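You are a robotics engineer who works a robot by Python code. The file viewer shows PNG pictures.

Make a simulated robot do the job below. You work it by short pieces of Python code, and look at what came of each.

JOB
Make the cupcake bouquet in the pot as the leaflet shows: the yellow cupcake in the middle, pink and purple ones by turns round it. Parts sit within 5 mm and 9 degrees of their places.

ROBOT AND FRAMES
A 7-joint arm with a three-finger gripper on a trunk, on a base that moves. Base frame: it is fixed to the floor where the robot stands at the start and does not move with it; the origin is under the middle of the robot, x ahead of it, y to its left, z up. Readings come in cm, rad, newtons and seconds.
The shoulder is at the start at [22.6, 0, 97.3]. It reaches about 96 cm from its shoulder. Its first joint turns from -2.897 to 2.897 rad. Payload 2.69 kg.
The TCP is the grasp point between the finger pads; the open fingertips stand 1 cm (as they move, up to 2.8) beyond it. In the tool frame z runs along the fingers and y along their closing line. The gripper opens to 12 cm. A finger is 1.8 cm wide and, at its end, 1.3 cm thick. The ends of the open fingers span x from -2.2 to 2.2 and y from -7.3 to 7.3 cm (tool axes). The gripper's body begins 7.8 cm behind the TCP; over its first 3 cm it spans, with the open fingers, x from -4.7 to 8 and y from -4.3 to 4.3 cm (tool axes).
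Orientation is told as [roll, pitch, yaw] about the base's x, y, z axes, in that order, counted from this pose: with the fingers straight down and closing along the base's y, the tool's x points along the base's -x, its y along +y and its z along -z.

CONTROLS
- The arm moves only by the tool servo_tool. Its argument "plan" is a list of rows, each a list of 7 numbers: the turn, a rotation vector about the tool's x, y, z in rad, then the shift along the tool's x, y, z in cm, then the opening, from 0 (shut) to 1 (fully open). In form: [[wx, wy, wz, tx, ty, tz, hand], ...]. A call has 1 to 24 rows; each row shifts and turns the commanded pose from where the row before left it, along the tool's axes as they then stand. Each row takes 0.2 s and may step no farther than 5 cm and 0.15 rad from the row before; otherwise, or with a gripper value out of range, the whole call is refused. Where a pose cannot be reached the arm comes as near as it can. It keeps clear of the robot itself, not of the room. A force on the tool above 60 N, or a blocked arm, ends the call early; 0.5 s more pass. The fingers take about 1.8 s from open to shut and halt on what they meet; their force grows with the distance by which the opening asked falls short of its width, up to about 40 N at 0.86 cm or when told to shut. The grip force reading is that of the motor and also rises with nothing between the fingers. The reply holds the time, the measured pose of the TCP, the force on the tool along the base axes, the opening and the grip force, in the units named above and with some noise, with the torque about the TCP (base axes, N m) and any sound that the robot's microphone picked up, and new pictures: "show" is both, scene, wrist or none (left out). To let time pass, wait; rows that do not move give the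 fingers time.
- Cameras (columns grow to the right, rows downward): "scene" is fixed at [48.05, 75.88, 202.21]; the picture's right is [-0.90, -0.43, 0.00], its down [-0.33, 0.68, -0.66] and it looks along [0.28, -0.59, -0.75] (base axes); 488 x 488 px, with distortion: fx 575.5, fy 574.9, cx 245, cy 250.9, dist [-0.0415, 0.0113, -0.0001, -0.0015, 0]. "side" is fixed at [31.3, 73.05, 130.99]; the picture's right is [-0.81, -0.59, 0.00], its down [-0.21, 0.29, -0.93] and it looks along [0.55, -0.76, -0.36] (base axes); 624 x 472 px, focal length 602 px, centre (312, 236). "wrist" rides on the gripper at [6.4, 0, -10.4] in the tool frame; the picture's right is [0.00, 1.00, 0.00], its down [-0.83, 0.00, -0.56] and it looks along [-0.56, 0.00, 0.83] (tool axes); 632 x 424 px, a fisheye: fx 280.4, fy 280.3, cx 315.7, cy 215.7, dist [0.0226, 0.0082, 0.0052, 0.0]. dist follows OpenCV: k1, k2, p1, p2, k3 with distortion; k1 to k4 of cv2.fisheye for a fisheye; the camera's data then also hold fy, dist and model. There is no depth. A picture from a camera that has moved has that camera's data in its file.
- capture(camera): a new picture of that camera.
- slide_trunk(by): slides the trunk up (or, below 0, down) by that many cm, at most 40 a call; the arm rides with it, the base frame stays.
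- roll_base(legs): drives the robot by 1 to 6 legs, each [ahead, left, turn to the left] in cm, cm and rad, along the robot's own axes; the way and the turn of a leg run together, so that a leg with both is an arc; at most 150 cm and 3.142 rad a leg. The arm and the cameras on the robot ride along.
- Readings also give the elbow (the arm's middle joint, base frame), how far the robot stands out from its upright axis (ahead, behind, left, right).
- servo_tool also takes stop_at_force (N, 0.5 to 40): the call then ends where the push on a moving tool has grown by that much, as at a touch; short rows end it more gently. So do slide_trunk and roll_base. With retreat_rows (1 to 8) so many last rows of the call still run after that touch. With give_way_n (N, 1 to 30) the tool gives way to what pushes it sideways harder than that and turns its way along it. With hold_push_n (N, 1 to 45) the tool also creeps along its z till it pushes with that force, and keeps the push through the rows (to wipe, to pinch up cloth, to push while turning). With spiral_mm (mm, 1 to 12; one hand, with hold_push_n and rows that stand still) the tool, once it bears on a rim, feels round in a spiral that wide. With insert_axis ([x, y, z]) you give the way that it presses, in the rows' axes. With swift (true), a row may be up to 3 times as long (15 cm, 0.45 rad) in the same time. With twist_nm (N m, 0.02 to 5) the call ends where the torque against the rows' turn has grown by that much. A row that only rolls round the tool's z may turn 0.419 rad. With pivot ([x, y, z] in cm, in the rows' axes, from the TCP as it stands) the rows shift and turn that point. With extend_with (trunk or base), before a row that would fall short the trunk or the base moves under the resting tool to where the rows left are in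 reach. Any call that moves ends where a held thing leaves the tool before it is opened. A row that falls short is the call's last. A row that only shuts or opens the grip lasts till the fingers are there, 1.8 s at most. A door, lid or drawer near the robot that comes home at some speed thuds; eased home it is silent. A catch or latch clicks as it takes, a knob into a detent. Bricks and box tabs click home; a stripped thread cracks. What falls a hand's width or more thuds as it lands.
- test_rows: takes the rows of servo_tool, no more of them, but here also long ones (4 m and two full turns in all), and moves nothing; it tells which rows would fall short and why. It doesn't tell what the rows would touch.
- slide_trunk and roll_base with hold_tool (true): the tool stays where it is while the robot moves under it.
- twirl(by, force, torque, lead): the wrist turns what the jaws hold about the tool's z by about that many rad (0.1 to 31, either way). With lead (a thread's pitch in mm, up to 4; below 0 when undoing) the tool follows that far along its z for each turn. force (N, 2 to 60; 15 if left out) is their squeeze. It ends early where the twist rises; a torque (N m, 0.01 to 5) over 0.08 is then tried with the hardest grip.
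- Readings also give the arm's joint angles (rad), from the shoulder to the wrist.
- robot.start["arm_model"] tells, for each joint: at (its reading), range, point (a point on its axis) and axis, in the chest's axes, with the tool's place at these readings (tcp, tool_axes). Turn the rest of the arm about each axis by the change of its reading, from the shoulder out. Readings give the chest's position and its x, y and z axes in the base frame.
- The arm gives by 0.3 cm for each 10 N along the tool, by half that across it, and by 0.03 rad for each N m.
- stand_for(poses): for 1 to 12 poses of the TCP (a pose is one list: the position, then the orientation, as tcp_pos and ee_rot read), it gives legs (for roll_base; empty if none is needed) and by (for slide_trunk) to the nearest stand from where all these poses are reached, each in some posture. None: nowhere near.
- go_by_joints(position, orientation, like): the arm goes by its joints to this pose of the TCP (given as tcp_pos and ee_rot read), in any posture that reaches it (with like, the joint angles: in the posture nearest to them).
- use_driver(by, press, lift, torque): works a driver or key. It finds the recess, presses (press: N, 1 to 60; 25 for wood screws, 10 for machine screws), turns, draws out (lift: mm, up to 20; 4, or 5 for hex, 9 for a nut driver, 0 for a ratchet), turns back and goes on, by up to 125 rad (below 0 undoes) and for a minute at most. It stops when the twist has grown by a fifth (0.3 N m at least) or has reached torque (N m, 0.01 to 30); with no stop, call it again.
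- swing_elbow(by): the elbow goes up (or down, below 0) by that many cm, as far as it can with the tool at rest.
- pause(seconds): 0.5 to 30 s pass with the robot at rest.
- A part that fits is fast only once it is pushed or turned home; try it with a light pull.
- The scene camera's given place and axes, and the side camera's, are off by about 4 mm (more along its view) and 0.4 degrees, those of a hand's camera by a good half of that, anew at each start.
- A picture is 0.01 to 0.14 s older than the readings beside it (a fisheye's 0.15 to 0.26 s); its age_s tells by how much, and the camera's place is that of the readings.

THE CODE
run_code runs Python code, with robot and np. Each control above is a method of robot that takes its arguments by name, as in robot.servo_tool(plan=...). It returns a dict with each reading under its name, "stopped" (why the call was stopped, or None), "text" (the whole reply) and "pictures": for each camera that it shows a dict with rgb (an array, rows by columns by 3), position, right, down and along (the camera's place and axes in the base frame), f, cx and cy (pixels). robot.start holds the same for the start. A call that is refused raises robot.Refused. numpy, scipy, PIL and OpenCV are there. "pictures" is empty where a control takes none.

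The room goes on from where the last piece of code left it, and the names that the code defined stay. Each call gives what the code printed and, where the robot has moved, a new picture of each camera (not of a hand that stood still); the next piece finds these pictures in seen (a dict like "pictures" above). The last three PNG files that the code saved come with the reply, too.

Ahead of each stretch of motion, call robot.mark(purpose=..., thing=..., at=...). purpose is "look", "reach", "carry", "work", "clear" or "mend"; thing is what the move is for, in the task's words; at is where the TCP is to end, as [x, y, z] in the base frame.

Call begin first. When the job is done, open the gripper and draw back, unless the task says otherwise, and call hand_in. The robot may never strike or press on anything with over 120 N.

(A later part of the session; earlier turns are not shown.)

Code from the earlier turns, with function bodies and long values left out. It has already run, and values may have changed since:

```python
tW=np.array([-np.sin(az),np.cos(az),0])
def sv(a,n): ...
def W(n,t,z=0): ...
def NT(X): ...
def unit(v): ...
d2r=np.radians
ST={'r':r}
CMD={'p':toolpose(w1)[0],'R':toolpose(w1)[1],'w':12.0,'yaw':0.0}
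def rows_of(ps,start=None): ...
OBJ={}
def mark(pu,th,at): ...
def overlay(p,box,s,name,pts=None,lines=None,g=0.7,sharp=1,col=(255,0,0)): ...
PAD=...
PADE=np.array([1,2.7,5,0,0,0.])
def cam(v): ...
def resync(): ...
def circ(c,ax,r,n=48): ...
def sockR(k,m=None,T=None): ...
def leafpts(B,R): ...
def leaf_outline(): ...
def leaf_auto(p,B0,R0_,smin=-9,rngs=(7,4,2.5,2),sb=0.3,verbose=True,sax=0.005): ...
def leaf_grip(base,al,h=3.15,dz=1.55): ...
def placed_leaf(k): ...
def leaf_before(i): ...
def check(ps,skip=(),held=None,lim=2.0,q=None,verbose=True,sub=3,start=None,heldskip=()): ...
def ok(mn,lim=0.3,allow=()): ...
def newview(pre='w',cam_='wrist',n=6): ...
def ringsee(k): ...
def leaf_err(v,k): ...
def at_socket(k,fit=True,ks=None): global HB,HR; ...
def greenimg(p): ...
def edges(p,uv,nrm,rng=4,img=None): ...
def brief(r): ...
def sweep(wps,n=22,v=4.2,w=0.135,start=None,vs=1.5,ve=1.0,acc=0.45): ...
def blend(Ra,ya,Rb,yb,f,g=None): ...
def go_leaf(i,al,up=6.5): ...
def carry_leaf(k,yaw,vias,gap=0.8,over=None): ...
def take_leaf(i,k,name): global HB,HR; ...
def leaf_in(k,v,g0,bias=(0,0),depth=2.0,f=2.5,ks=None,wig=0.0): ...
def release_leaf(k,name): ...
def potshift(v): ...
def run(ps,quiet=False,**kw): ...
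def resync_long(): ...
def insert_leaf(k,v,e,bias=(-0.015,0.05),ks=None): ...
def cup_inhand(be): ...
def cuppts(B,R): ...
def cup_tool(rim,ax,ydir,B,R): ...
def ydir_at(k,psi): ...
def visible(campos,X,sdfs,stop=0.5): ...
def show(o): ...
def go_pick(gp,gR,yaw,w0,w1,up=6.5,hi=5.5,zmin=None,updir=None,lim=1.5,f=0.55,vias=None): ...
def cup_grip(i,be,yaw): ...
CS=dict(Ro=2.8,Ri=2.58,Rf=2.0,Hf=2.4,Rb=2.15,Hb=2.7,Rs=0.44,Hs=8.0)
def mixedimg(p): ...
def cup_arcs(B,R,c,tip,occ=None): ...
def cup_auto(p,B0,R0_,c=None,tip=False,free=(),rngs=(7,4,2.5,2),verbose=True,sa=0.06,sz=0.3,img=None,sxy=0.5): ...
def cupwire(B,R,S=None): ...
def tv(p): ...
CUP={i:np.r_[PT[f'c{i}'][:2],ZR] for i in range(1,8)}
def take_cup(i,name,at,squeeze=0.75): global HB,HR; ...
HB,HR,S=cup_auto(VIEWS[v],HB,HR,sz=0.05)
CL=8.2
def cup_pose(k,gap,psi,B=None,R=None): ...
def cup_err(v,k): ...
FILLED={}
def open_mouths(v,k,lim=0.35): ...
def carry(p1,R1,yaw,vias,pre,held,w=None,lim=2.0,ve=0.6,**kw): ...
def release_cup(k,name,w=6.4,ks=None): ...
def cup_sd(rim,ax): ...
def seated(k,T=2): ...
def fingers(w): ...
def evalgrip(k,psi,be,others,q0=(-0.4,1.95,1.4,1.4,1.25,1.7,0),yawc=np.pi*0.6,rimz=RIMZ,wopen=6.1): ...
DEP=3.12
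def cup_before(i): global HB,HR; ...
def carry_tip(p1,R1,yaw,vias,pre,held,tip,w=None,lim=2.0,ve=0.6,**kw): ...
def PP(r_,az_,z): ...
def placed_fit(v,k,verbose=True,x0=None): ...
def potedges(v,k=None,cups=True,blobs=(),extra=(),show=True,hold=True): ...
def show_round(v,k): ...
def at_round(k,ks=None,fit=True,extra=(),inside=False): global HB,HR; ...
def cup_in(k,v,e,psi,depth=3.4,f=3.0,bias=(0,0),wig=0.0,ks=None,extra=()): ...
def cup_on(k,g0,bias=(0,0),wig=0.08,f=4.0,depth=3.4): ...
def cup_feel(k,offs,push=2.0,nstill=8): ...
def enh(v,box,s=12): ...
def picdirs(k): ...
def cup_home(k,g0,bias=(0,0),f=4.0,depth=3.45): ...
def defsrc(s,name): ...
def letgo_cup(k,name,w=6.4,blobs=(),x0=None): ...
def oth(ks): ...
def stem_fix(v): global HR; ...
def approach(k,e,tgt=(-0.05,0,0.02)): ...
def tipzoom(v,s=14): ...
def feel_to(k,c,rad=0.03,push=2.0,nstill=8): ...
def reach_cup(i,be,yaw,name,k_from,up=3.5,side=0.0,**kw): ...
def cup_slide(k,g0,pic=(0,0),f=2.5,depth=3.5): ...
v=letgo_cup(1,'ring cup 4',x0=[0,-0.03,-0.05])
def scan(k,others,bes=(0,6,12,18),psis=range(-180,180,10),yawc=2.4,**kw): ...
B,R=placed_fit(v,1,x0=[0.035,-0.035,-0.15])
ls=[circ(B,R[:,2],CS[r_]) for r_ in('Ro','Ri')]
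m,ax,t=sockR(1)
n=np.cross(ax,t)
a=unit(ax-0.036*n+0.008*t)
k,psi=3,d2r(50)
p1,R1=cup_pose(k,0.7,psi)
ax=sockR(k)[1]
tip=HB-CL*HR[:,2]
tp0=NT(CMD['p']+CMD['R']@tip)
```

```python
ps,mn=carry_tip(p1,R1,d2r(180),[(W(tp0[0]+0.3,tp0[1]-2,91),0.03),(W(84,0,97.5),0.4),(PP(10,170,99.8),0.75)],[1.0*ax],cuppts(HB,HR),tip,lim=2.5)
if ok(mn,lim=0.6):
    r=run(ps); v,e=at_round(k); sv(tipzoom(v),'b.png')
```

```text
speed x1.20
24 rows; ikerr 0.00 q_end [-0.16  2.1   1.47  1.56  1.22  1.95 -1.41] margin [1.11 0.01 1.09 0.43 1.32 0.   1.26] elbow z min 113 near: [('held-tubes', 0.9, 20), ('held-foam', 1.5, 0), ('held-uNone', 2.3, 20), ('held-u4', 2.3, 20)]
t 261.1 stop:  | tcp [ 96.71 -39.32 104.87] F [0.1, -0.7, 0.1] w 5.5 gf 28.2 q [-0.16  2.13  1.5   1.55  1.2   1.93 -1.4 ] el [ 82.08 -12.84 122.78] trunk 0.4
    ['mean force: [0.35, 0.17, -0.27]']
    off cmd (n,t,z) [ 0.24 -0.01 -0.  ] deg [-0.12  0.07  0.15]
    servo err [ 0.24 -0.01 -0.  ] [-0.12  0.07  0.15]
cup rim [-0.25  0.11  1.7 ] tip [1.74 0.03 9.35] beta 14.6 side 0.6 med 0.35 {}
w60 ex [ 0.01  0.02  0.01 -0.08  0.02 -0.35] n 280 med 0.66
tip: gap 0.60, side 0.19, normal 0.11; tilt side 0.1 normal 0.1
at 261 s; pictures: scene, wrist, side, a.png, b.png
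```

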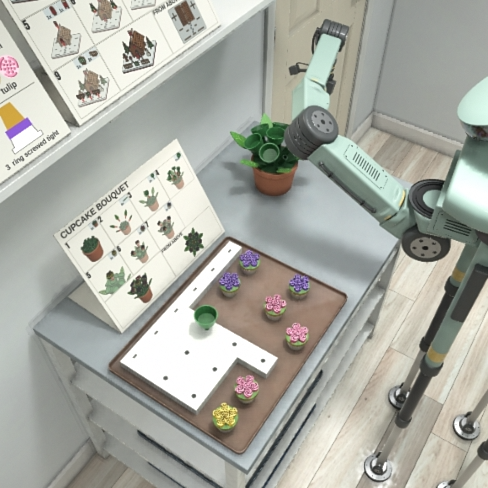

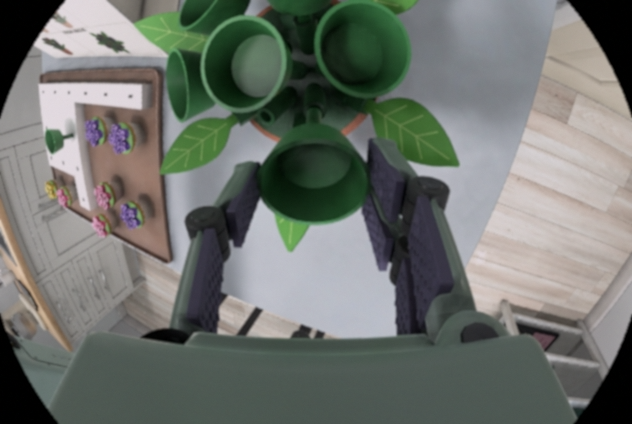

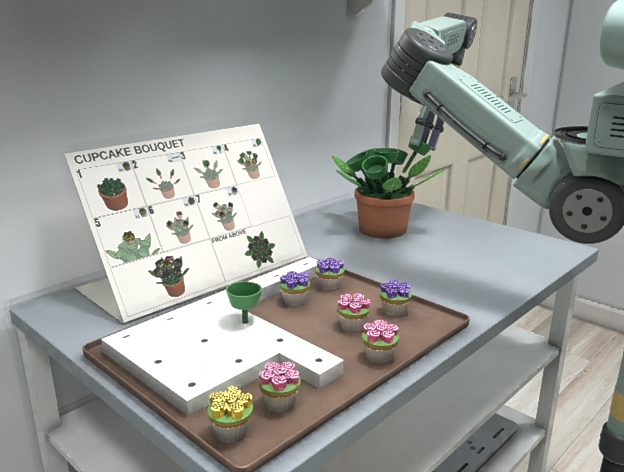

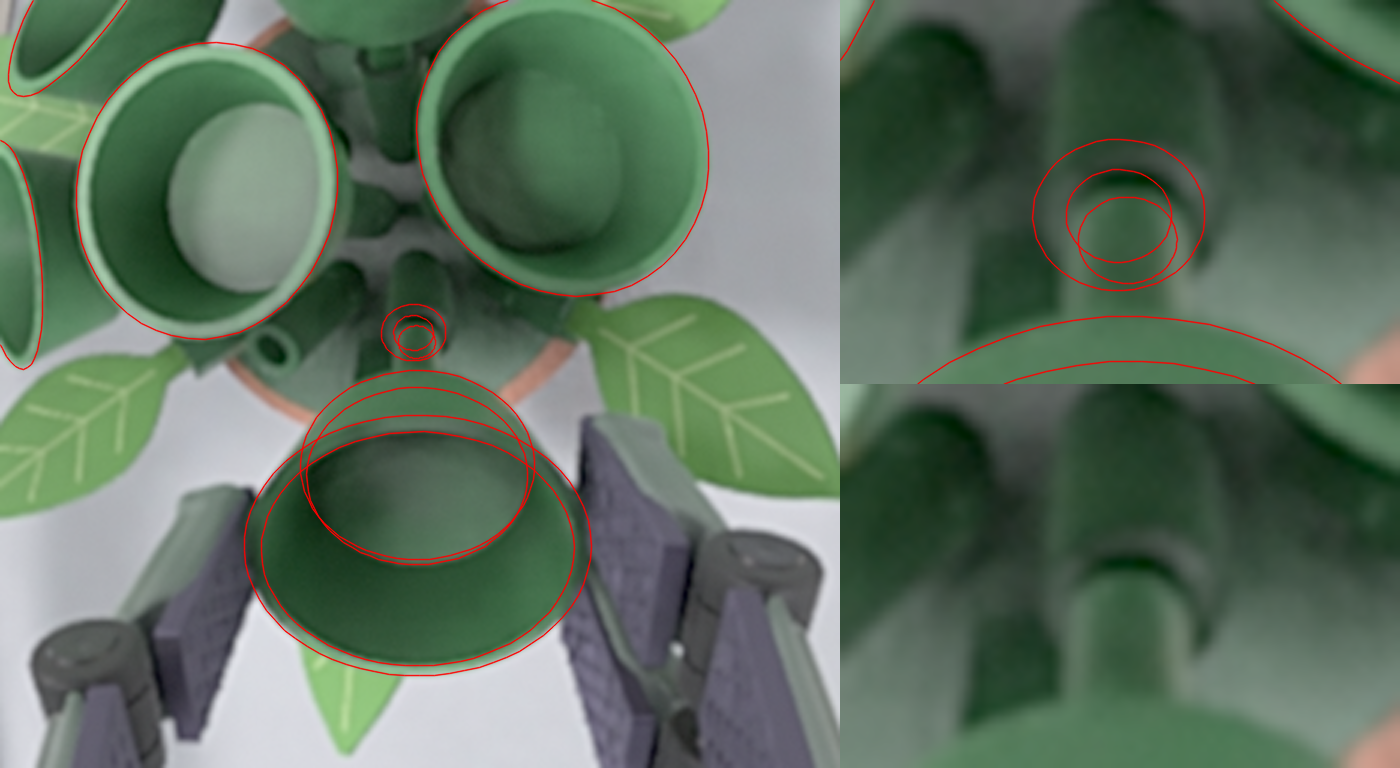

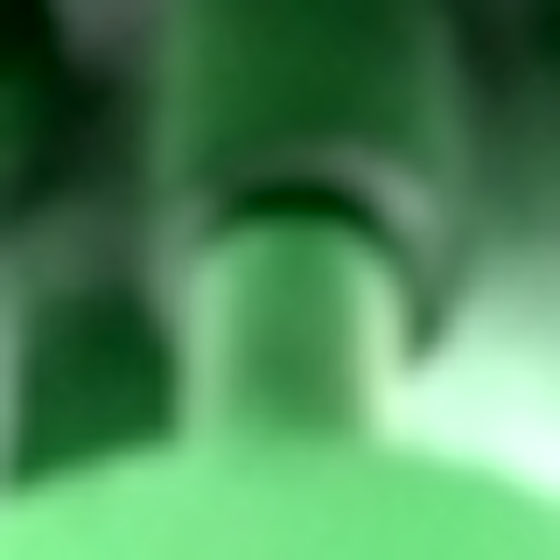

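```python
print(picdirs(k))
mark('work','ring cup 5',cup_pose(k,-DEP,psi)[0])
v0=v; v,e=cup_slide(k,e[0],(0.05,-0.29)); sv(np.hstack([tipzoom(v0),tipzoom(v)]),'b.png')
```

```text
[[ 0.77 -0.64]
 [ 0.64  0.77]]
t 265.8 stop: stopped in row 20: the force on the tool changed by as much  | tcp [ 97.82 -38.14 101.35] F [-0.5, -0.5, -0.3] w 5.5 gf 28.1 q [-0.2   2.08  1.53  1.6   1.24  1.87 -1.4 ] el [ 82.72 -11.84 121.17] trunk 0.3
    off cmd (n,t,z) [-0.11 -0.08  0.21] deg [ 0.03  0.03 -0.04]
force  [-0.49, 0.05, 0.03]
w
cup rim [-0.24  0.12  1.7 ] tip [1.54 0.04 9.4 ] beta 13.0 side 0.6 med 0.31 {}
w61 ex [ 0.09  0.07 -0.   -0.19  0.02 -0.41] n 267 med 0.65
tip: gap -3.23, side -0.02, normal -0.31; tilt side 1.0 normal 1.4
at 266 s; pictures: scene, wrist, side, a.png, b.png
```

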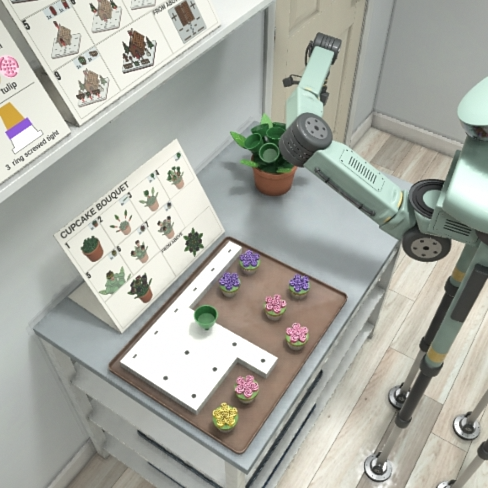

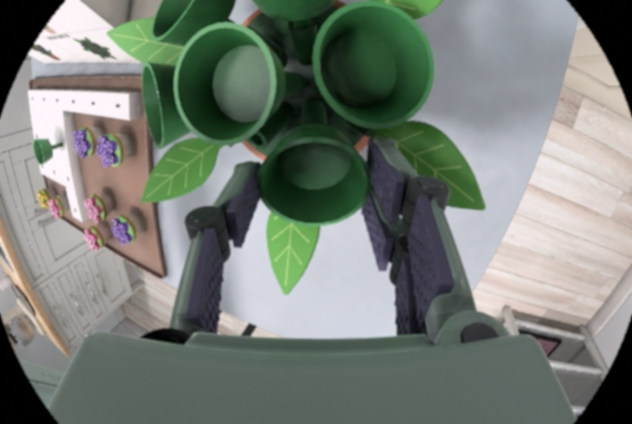

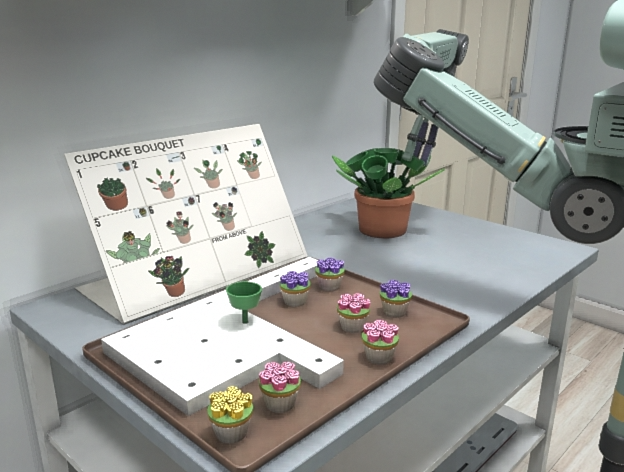

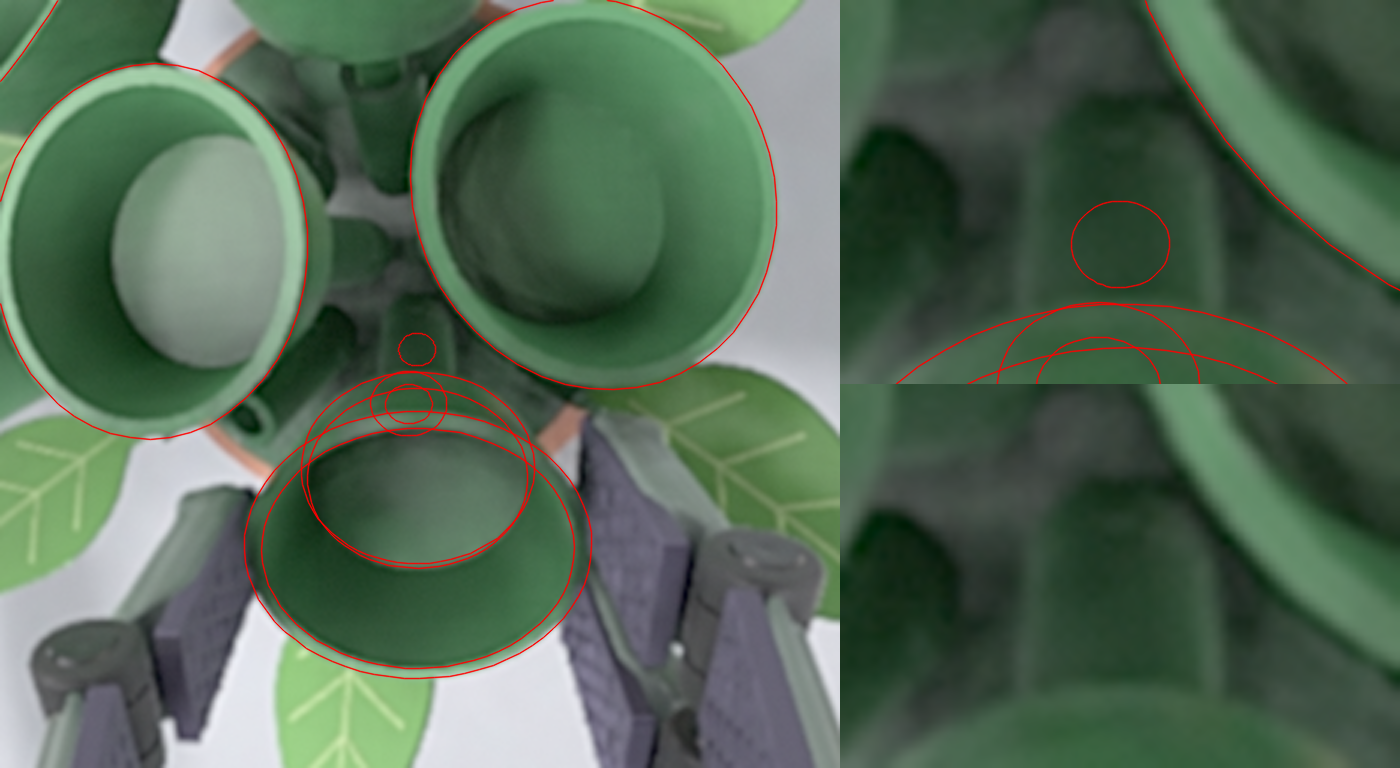

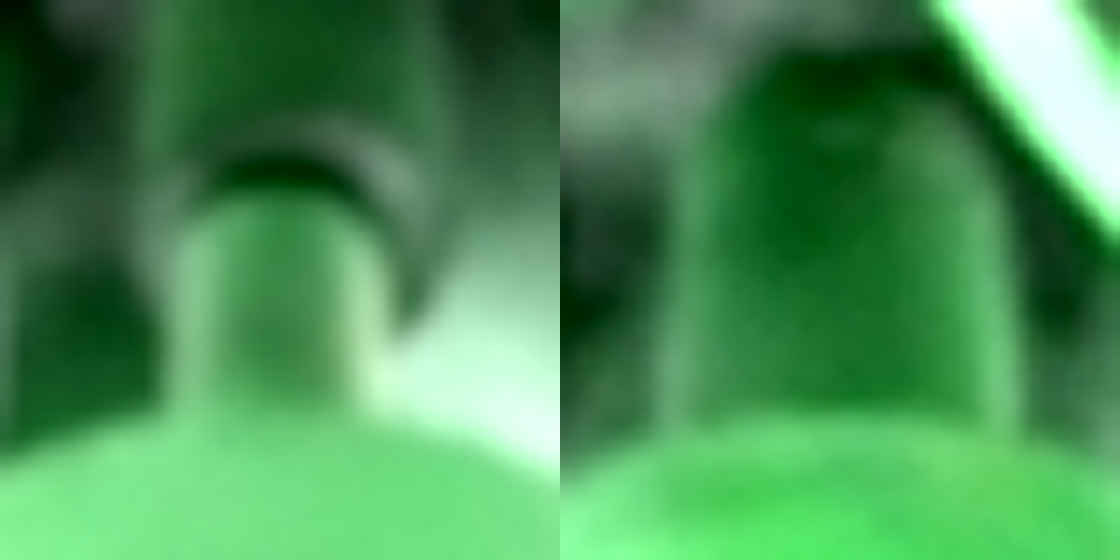

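```python
v=letgo_cup(3,'ring cup 5',x0=[0,-0.035,-0.05])
print(PAD if 'PAD' in globals() else '', PADE)
for rz in(1.65,1.9,2.1):
  for be in(14,20,26):
    print(rz,be,[(ps_,float(evalgrip(2,d2r(ps_),d2r(be),oth([None,4,5,0,1,3]),yawc=1.8,rimz=rz,wopen=6.0)['cl'])) for ps_ in(24,27,30,33,36)])
```

```text
w62 ex [ 0.09  0.07 -0.01 -0.19  0.02 -0.4 ] n 267 med 0.64
cup 3 depth 3.07 tilt side 0.6 normal -3.6 score 1976
[-0.6, 0.0, 0.2] 6.37
[(0, -1, 0.9, 0, array([186.83, 178.06])), (0, -1, -0.9, 0, array([194.61, 209.83])), (0, -1, 0.9, 1, array([137.28, 237.83])), (0, -1, -0.9, 1, array([153.39, 272.28])), (0, 1, 2.2, 0, array([444.79, 154.21])), (0, 1, 0.4, 0, array([438.21, 189.5 ])), (0, 1, -0.4, 0, array([433.79, 202.79])), (0, 1, -2.2, 0, array([426.64, 230.5 ])), (0, 1, 2.2, 1, array([499.93, 209.5 ])), (0, 1, -0.4, 1, array([476.64, 266.64])), (0, 1, -2.2, 1, array([461.21, 295.93])), (1, -1, 0.9, 0, array([255.21, 162.5 ])), (1, -1, -0.9, 0, array([258.21, 192.07])), (1, -1, 0.9, 1, array([227.79, 211.36])), (1, -1, -0.9, 1, array([235.5, 247.5])), (1, 1, 2.2, 0, array([373.21, 138.64])), (1, 1, 0.4, 0, array([369.93, 170.93])), (1, 1, -0.4, 0, array([368.5, 185.5])), (1, 1, -2.2, 0, array([365.5 , 211.64])), (1, 1, 2.2, 1, array([402.36, 181.21])), (1, 1, -2.2, 1, array([384.21, 270.64])), (1, 1, -0.4, 1, array([391.64, 239.79]))] [ 1.    2.78  4.83  0.22 -0.19  0.07]
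1.65 14 [(24, -0.16), (27, 0.0), (30, 0.05), (33, -0.13), (36, -0.21)]
1.65 20 [(24, -0.1), (27, 0.04), (30, 0.01), (33, -0.12), (36, -0.14)]
1.65 26 [(24, -0.09), (27, 0.08), (30, -0.02), (33, -0.03), (36, -0.14)]
1.9 14 [(24, -0.16), (27, 0.0), (30, 0.15), (33, -0.03), (36, -0.01)]
1.9 20 [(24, -0.12), (27, 0.05), (30, 0.14), (33, 0.06), (36, -0.02)]
1.9 26 [(24, -0.07), (27, 0.04), (30, 0.2), (33, 0.13), (36, 0.03)]
2.1 14 [(24, -0.16), (27, 0.01), (30, 0.18), (33, 0.13), (36, 0.08)]
2.1 20 [(24, -0.11), (27, 0.03), (30, 0.2), (33, 0.23), (36, 0.15)]
2.1 26 [(24, -0.07), (27, 0.06), (30, 0.24), (33, 0.32), (36, 0.21)]
at 267 s; pictures: scene, wrist, side, a.png
```

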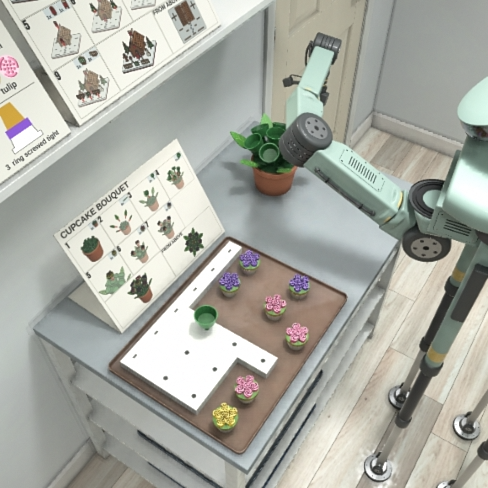

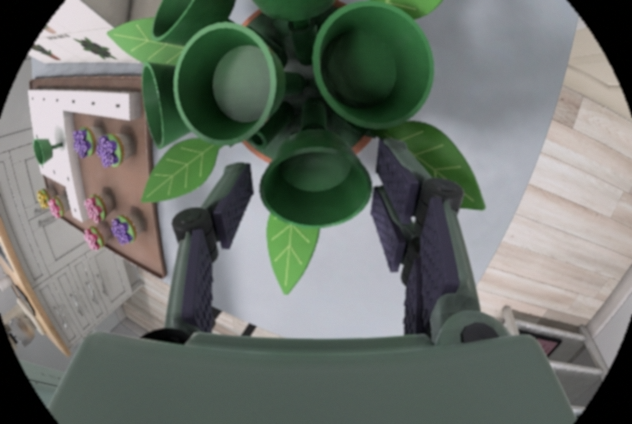

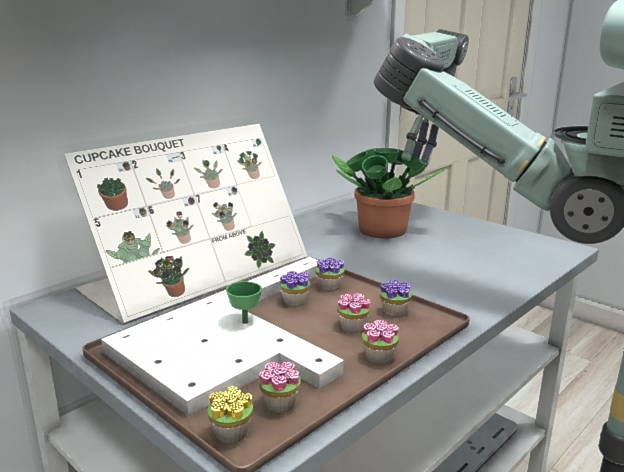

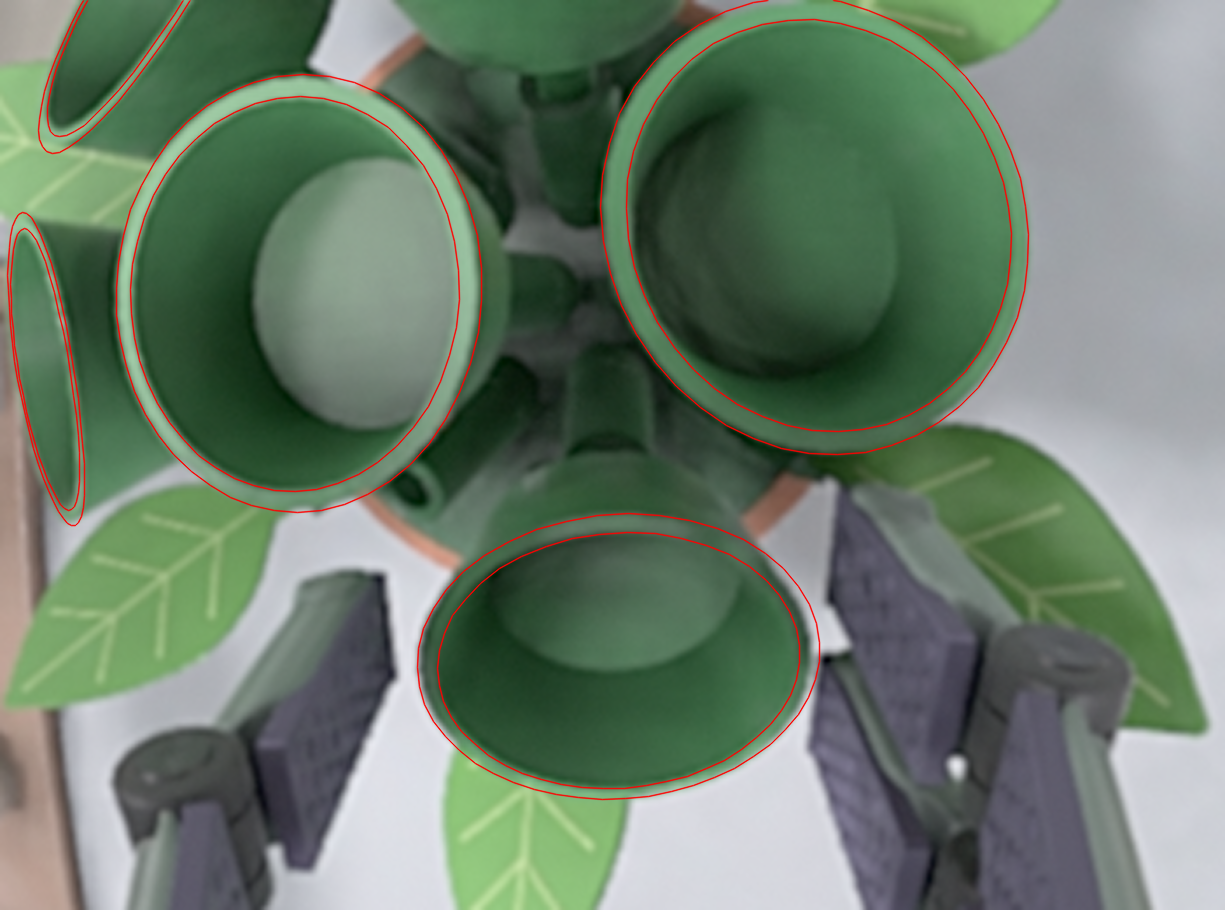

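```python
m,ax,t=sockR(3); n=np.cross(ax,t); a=unit(ax-0.045*n+0.005*t); FILLED[3]=(m-1.4*ax+(CL-3.12+1.4)*a,a); OBJ['u3']=cup_sd(*FILLED[3])
RIMZ=2.03
CUP[3]=CUP[3]+0.25*tW
print(cup_inhand(d2r(20))[0])
gp,gR=cup_grip(3,20,82.2)
for vias in([(W(92,-27,107),0.3),(W(86,5,102),0.75)],[(W(90,-28,106),0.35),(W(86,5,101),0.8)]):
    ps,mn=go_pick(gp,gR,d2r(82.2),CMD['w'],6.8,up=3.6,updir=unit(sockR(3)[1]+0.6*-CMD['R'][:,2]+0.05*CMD['R'][:,1]),hi=4.5,vias=vias,lim=2.5)
```

```text
[-0.19  0.07  2.03]
24 rows; ikerr 0.00 q_end [-1.55  1.81  1.47  1.84  1.66  1.66  1.43] margin [1.31 0.04 1.05 0.46 1.19 0.01 1.55] elbow z min 112 near: [('fing-u3', 0.3, 0), ('fing-c3', 0.5, 20), ('fing-f4', 1.2, 0), ('fing-u4', 1.2, 0), ('fing-uNone', 1.5, 0)]
24 rows; ikerr 0.00 q_end [-1.55  1.81  1.47  1.84  1.66  1.66  1.43] margin [1.31 0.05 1.05 0.44 1.19 0.02 1.55] elbow z min 112 near: [('fing-u3', 0.3, 0), ('fing-c3', 0.5, 20), ('fing-u4', 1.2, 0), ('fing-f4', 1.2, 0), ('fing-uNone', 1.5, 0)]
at 267 s; pictures: none, as the robot has not moved
```

```python
print(reach_cup(3,20,82.2,'ring cup 6',3,up=3.6,side=0.05,vias=[(W(90,-28,106),0.35),(W(86,5,101),0.8)]))
```

```text
24 rows; ikerr 0.00 q_end [-1.55  1.81  1.47  1.84  1.66  1.66  1.43] margin [1.31 0.05 1.05 0.44 1.19 0.02 1.55] elbow z min 112 near: [('fing-u3', 0.3, 0), ('fing-c3', 0.5, 20), ('fing-u4', 1.2, 0), ('fing-f4', 1.2, 0)]
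t 272.1 stop:  | tcp [87.31 21.79 92.31] F [-0.1, 0.0, 0.4] w 6.75 gf 0.1 q [-1.55  1.78  1.44  1.84  1.68  1.69  1.42] el [ 51.28  16.65 111.42] trunk 0.3
    ['mean force: [-0.16, -0.05, -0.27]']
    off cmd (n,t,z) [-0.18  0.05 -0.04] deg [ 0.26 -0.04  0.23]
    servo err [-0.18  0.05 -0.04] [ 0.26 -0.04  0.23]
cup rim [-0.29  0.01  2.14] tip [2.47 0.01 9.54] beta 20.5 side -0.0 med 0.26 {}
   expected [-0.14 -0.11  1.98]
True
at 272 s; pictures: scene, wrist, side, a.png
```

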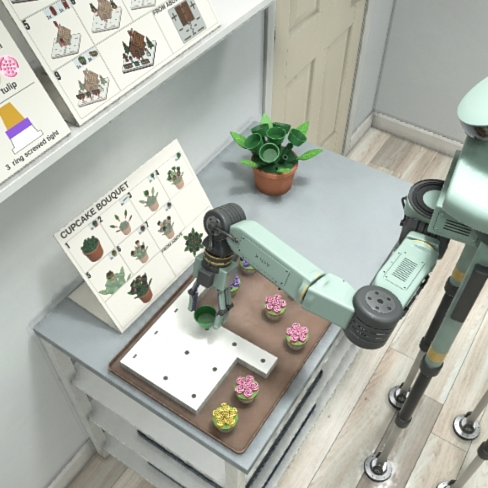

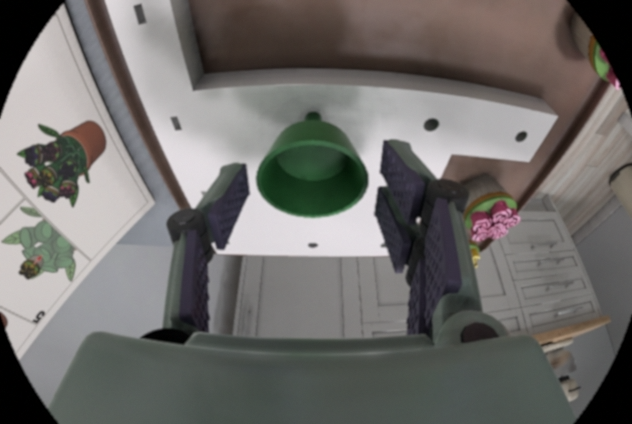

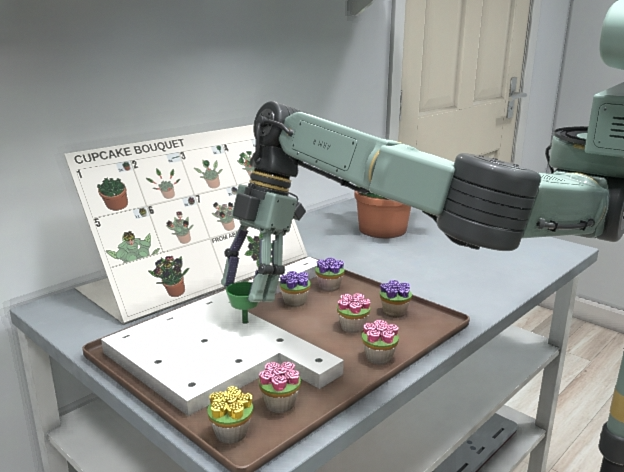

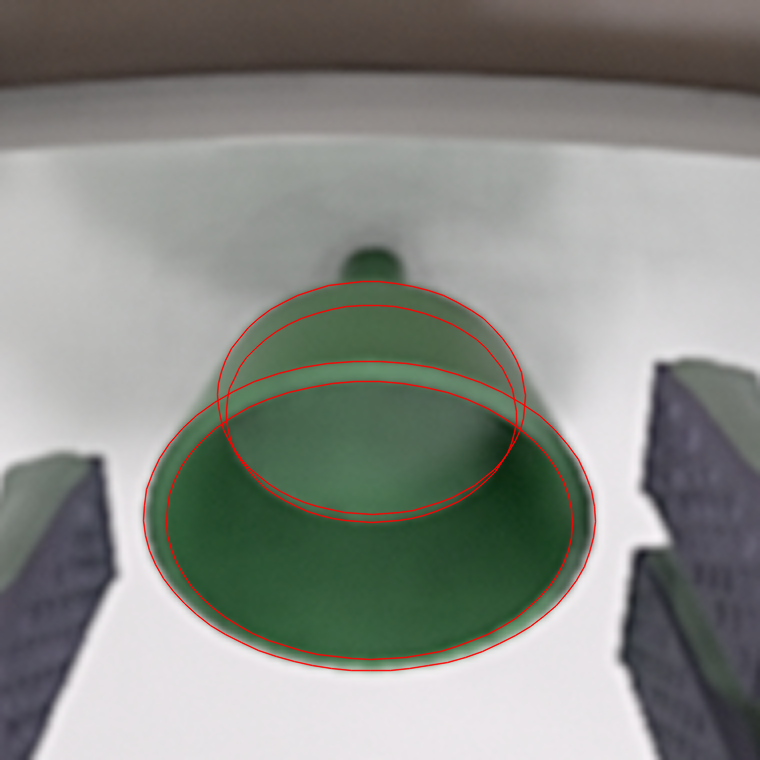

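```python
k,psi=2,d2r(31)
take_cup(3,'ring cup 6',cup_pose(k,-DEP,psi)[0],squeeze=0.95)
tip=HB-CL*HR[:,2]; tp0=NT(CMD['p']+CMD['R']@tip); print(tp0,NT(sockR(k)[0]))
for ps_ in(27,29,31,33,35):
    p1,R1=cup_pose(k,-3.2,d2r(ps_)); print(ps_,[round(float(OBJ[n_](fingers(5.5)@R1.T+p1).min()),2) for n_ in('uNone','u1','u3','f2','f3')])
p1,R1=cup_pose(k,0.7,psi); ax=sockR(k)[1]
for vs in([(PP(17,135,101.5),0.7),(PP(9.5,156,101),0.95)],[(PP(19,140,101.5),0.7),(PP(9,158,100),0.97)],[(PP(15,150,101),0.8)]):
    ps,mn=carry_tip(p1,R1,d2r(102),[(W(tp0[0]-0.2,tp0[1]-2,91),0.03),(W(87,0,97.5),0.35)]+vs,[1.6*ax],cuppts(HB,HR),tip,lim=2.5)
```

```text
grip 5.51 31.4 F [0.5, -0.3, 0.4]
cup rim [-0.27  0.11  1.99] tip [2.49 0.09 9.39] beta 20.5 side 0.2 med 0.23 {}
[87.19 22.96 85.5 ] [ 98.36 -31.91  95.23]
27 [0.05, 0.46, 2.01, 2.94, 1.18]
29 [0.15, 0.34, 1.89, 3.04, 1.25]
31 [0.25, 0.22, 1.77, 3.14, 1.33]
33 [0.37, 0.11, 1.65, 3.24, 1.37]
35 [0.48, 0.01, 1.54, 3.34, 1.42]
22 rows; ikerr 0.00 q_end [-0.54  2.05  1.2   2.02  1.38  1.84 -0.19] margin [1.3  0.02 1.18 0.42 1.25 0.07 1.55] elbow z min 114 near: [('held-tubes', 0.9, 18), ('held-foam', 1.5, 0), ('held-u1', 2.3, 18), ('held-uNone', 2.3, 18), ('held-u3', 2.4, 18)]
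22 rows; ikerr 0.00 q_end [-0.54  2.05  1.2   2.02  1.38  1.83 -0.19] margin [1.3  0.02 1.18 0.39 1.26 0.07 1.55] elbow z min 114 near: [('held-tubes', 0.9, 18), ('held-foam', 1.5, 0), ('held-u1', 2.3, 18), ('held-uNone', 2.3, 18), ('held-u3', 2.4, 18)]
22 rows; ikerr 0.00 q_end [-0.54  2.05  1.2   2.02  1.38  1.83 -0.19] margin [1.3  0.02 1.18 0.4  1.26 0.07 1.55] elbow z min 114 near: [('held-tubes', 0.9, 18), ('held-foam', 1.5, 0), ('held-u1', 2.3, 18), ('held-uNone', 2.3, 18), ('held-u3', 2.4, 18)]
at 275 s; pictures: scene, wrist, side
```

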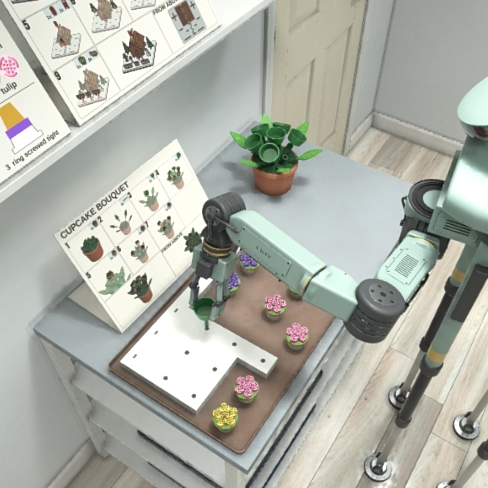

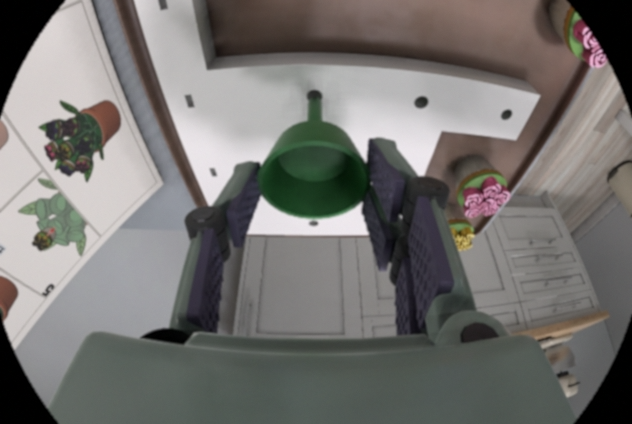

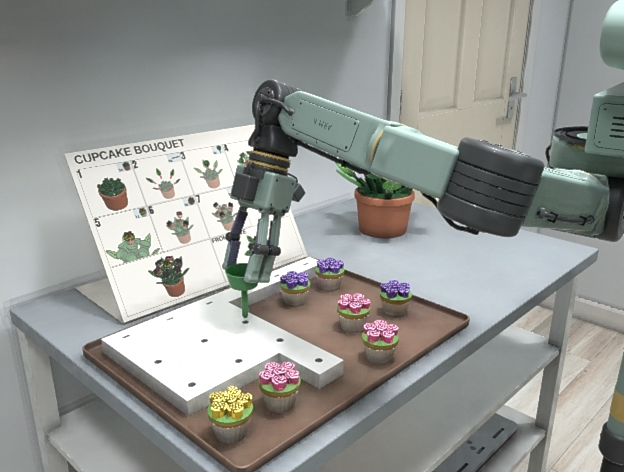

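```python
m,ax,t=sockR(k); n=np.cross(ax,t)
p1,R1=cup_pose(k,0.7,psi); p1=p1-0.15*n
ps,mn=carry_tip(p1,R1,d2r(102),[(W(tp0[0]-0.2,tp0[1]-2,91),0.03),(W(87,0,97.5),0.35),(PP(15,150,101),0.8)],[1.6*ax],cuppts(HB,HR),tip,lim=2.5)
if ok(mn,lim=0.6):
    r=run(ps); v,e=at_round(k); sv(tipzoom(v),'b.png'); print(picdirs(k))
```

```text
22 rows; ikerr 0.00 q_end [-0.54  2.05  1.2   2.02  1.38  1.83 -0.19] margin [1.3  0.02 1.18 0.4  1.26 0.07 1.55] elbow z min 114 near: [('held-tubes', 0.9, 18), ('held-foam', 1.5, 0), ('held-u1', 2.3, 18), ('held-u3', 2.4, 18), ('held-uNone', 2.5, 18)]
t 279.3 stop:  | tcp [ 93.61 -31.49 105.02] F [0.1, -0.1, -0.2] w 5.51 gf 31.2 q [-0.56  2.07  1.2   2.02  1.36  1.81 -0.18] el [ 78.25  -1.59 121.86] trunk 0.3
    ['mean force: [-0.1, -0.21, -0.24]']
    off cmd (n,t,z) [ 0.07 -0.06  0.15] deg [-0.21  0.09 -0.05]
    servo err [ 0.07 -0.06  0.15] [-0.21  0.09 -0.05]
cup rim [-0.27  0.12  1.98] tip [2.49 0.07 9.38] beta 20.5 side 0.4 med 0.24 {}
w63 ex [ 0.08 -0.1   0.05 -0.15 -0.15 -0.04] n 336 med 0.58
tip: gap 0.73, side 0.07, normal 0.09; tilt side -0.1 normal -0.0
[[ 0.52 -0.86]
 [ 0.86  0.52]]
at 279 s; pictures: scene, wrist, side, a.png, b.png
```

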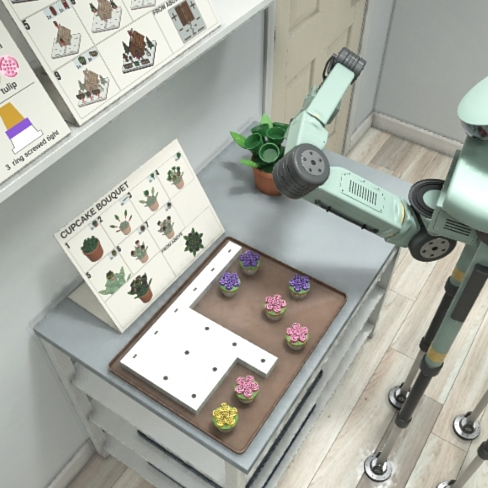

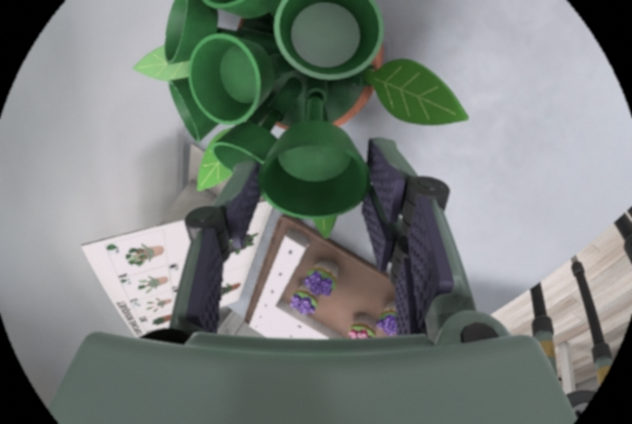

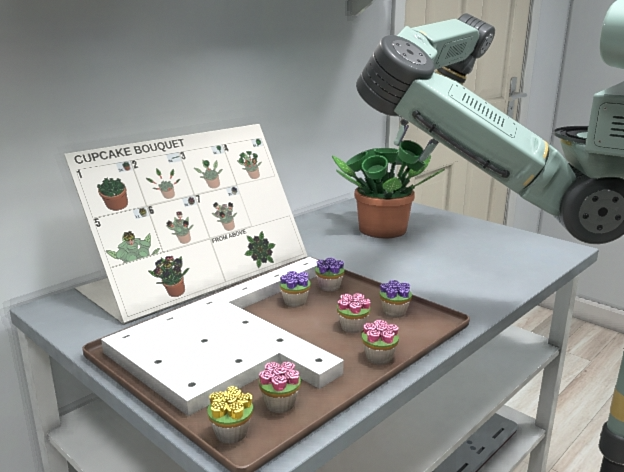

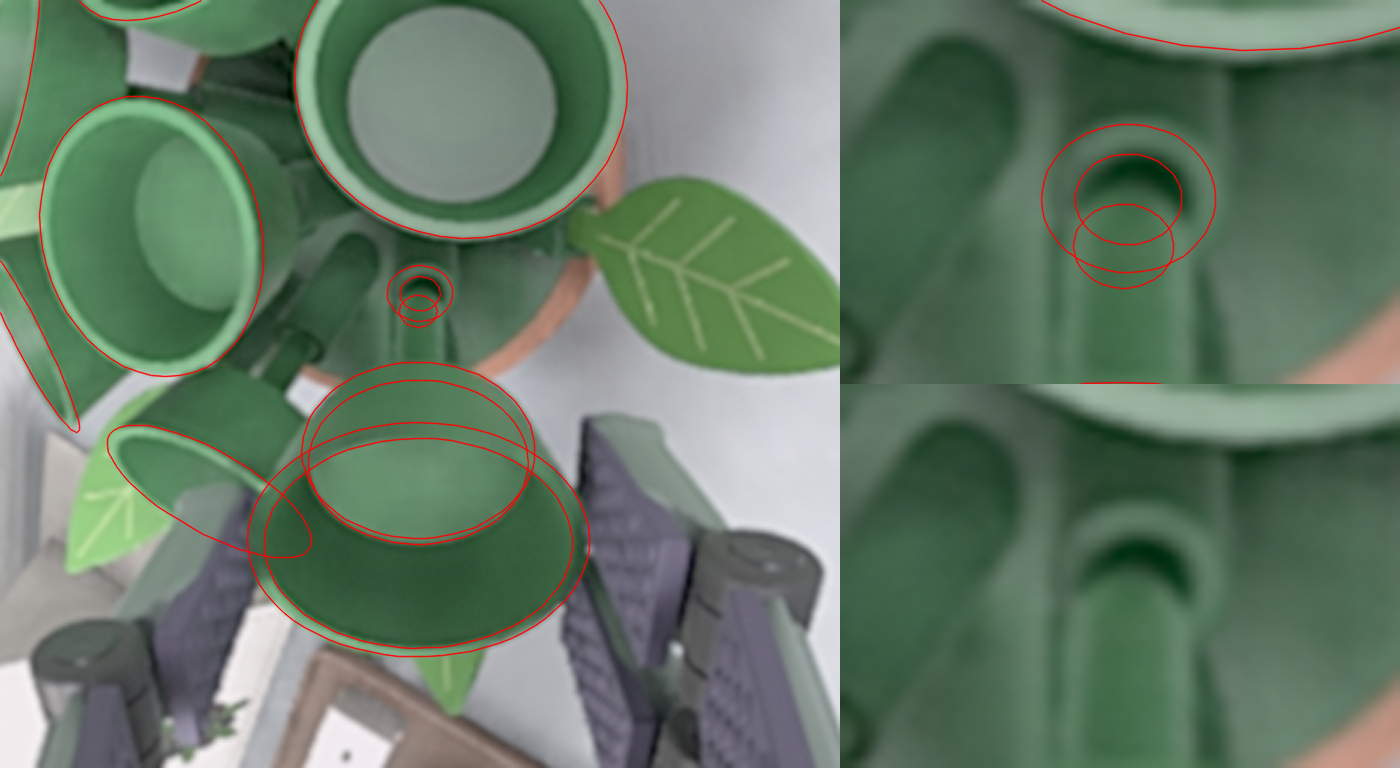

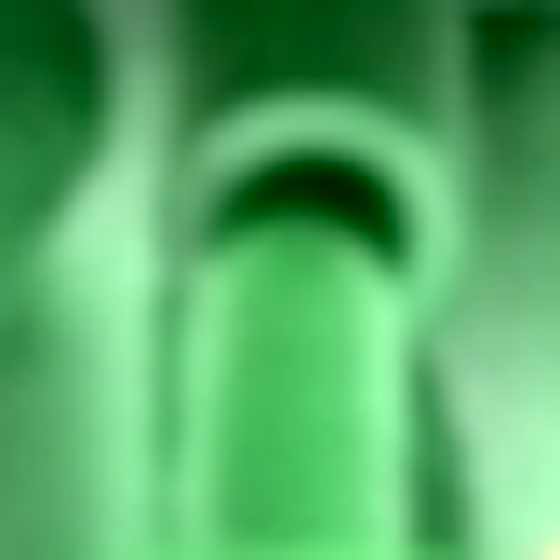

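```python
def cup_slide(k,g0,pic=(0,0),f=2.5,depth=3.5,out=0.0):
    resync(); c,ax,t=sockR(k); n=np.cross(ax,t); p0=CMD['p'].copy(); b=np.array(pic)@picdirs(k); l=b[0]*t+b[1]*n
    G=[g-g0 for g in [.55,.3,.1,-.05,-.16,-.25,-.34,-.48,-.75,-1.05,-1.45,-1.85,-2.2,-2.55,-2.8]+list(np.arange(-3.0,-depth-0.01,-0.12)) if g-g0<-0.04]
    r=run([dict(CMD,p=p0+g*ax+l*(0.6 if i==0 else 1)-out*n*max(0,-(g+g0)-0.5)) for i,g in enumerate(G)][:24],stop_at_force=f,quiet=True)
    r=robot.pause(seconds=0.5); ST['r']=r; print('force',r['text'].split('mean force:')[1][:22])
    return at_round(k,inside=True)
mark('work','ring cup 6',cup_pose(k,-DEP,psi)[0])
v0=v; v,e=cup_slide(k,e[0],(0.06,-0.26),out=0.04); sv(np.hstack([tipzoom(v0),tipzoom(v)]),'b.png')
```

```text
t 283.6 stop: stopped in row 19: the force on the tool changed by as much  | tcp [ 95.01 -31.57 101.45] F [2.3, 1.4, 0.2] w 5.51 gf 31.6 q [-0.54  2.03  1.29  2.04  1.43  1.76 -0.2 ] el [ 79.17  -1.38 120.28] trunk 0.2
    off cmd (n,t,z) [-0.04  0.1   0.3 ] deg [ 0.02 -0.17  0.01]
force  [1.96, 0.18, 0.08]
wr
cup rim [-0.26  0.12  1.97] tip [2.53 0.06 9.35] beta 20.7 side 0.4 med 0.23 {}
w64 ex [ 0.22 -0.13  0.21 -0.46 -0.03 -0.47] n 317 med 0.56
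tip: gap -3.14, side -0.08, normal -0.22; tilt side -0.4 normal -0.5
at 284 s; pictures: scene, wrist, side, a.png, b.png
```

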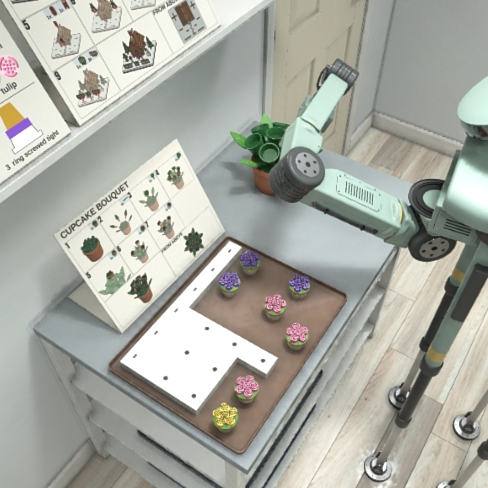

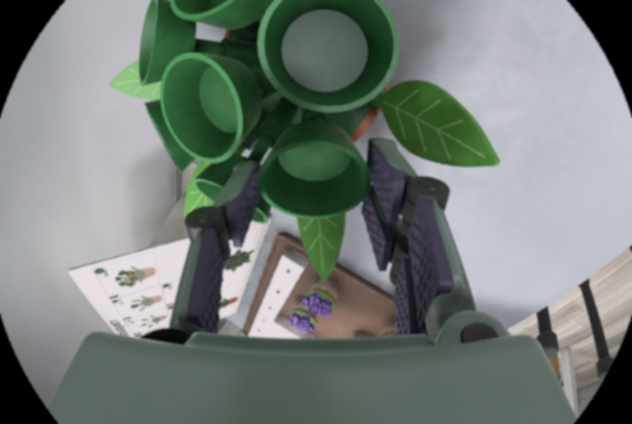

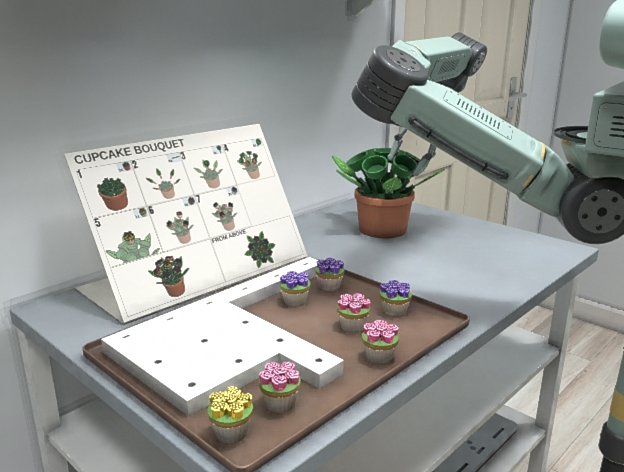

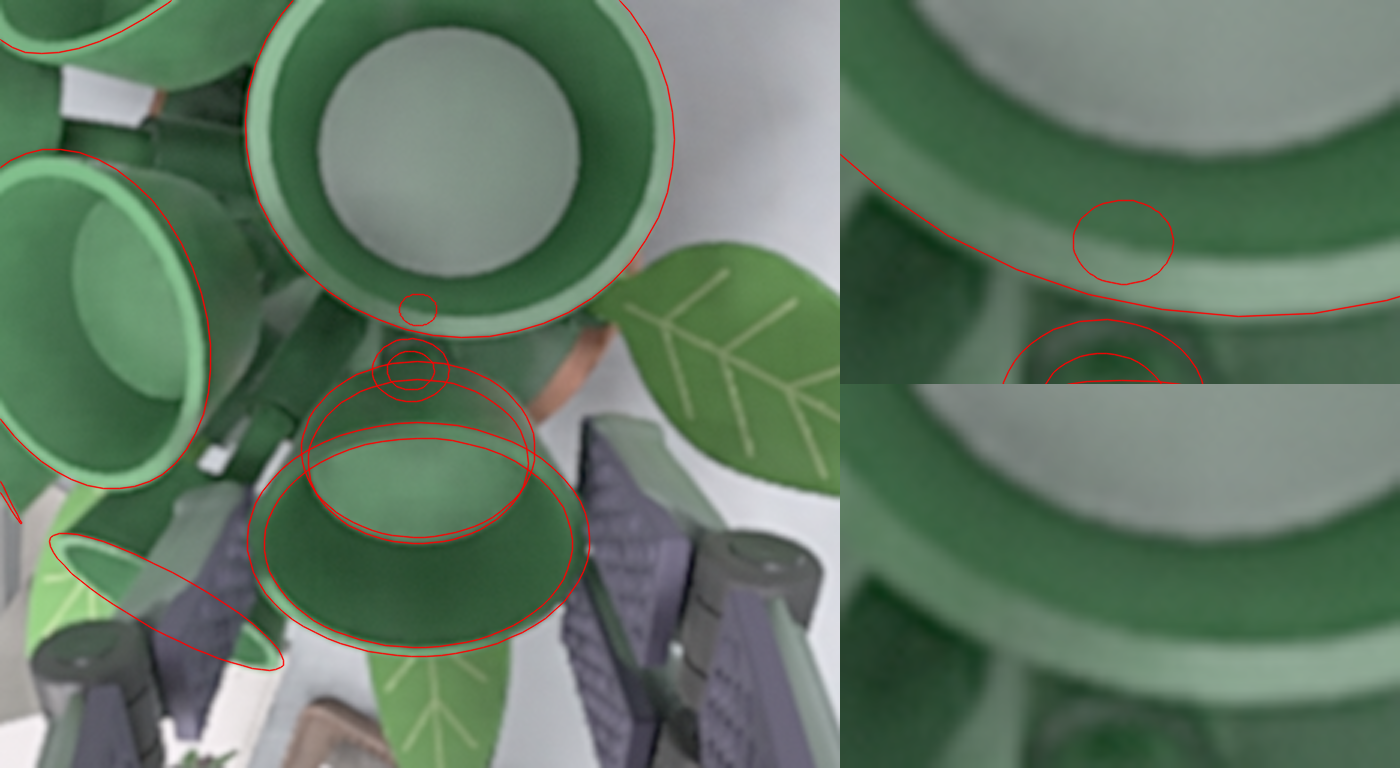

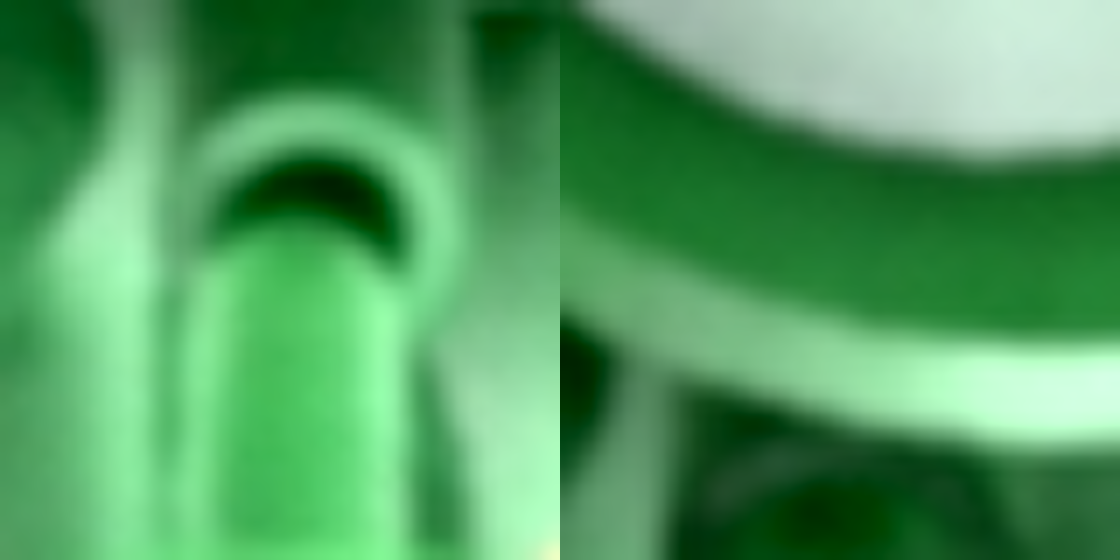

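```python
v=letgo_cup(2,'ring cup 6',w=6.05,x0=[0,-0.035,-0.05]); RIMZ=1.65
```

```text
w65 ex [ 0.13  0.02  0.09 -0.43 -0.03 -0.06] n 319 med 0.51
cup 2 depth 3.14 tilt side -0.2 normal -2.6 score 2395
[-0.3, -0.1, 0.5] 6.06
at 285 s; pictures: scene, wrist, side, a.png
```

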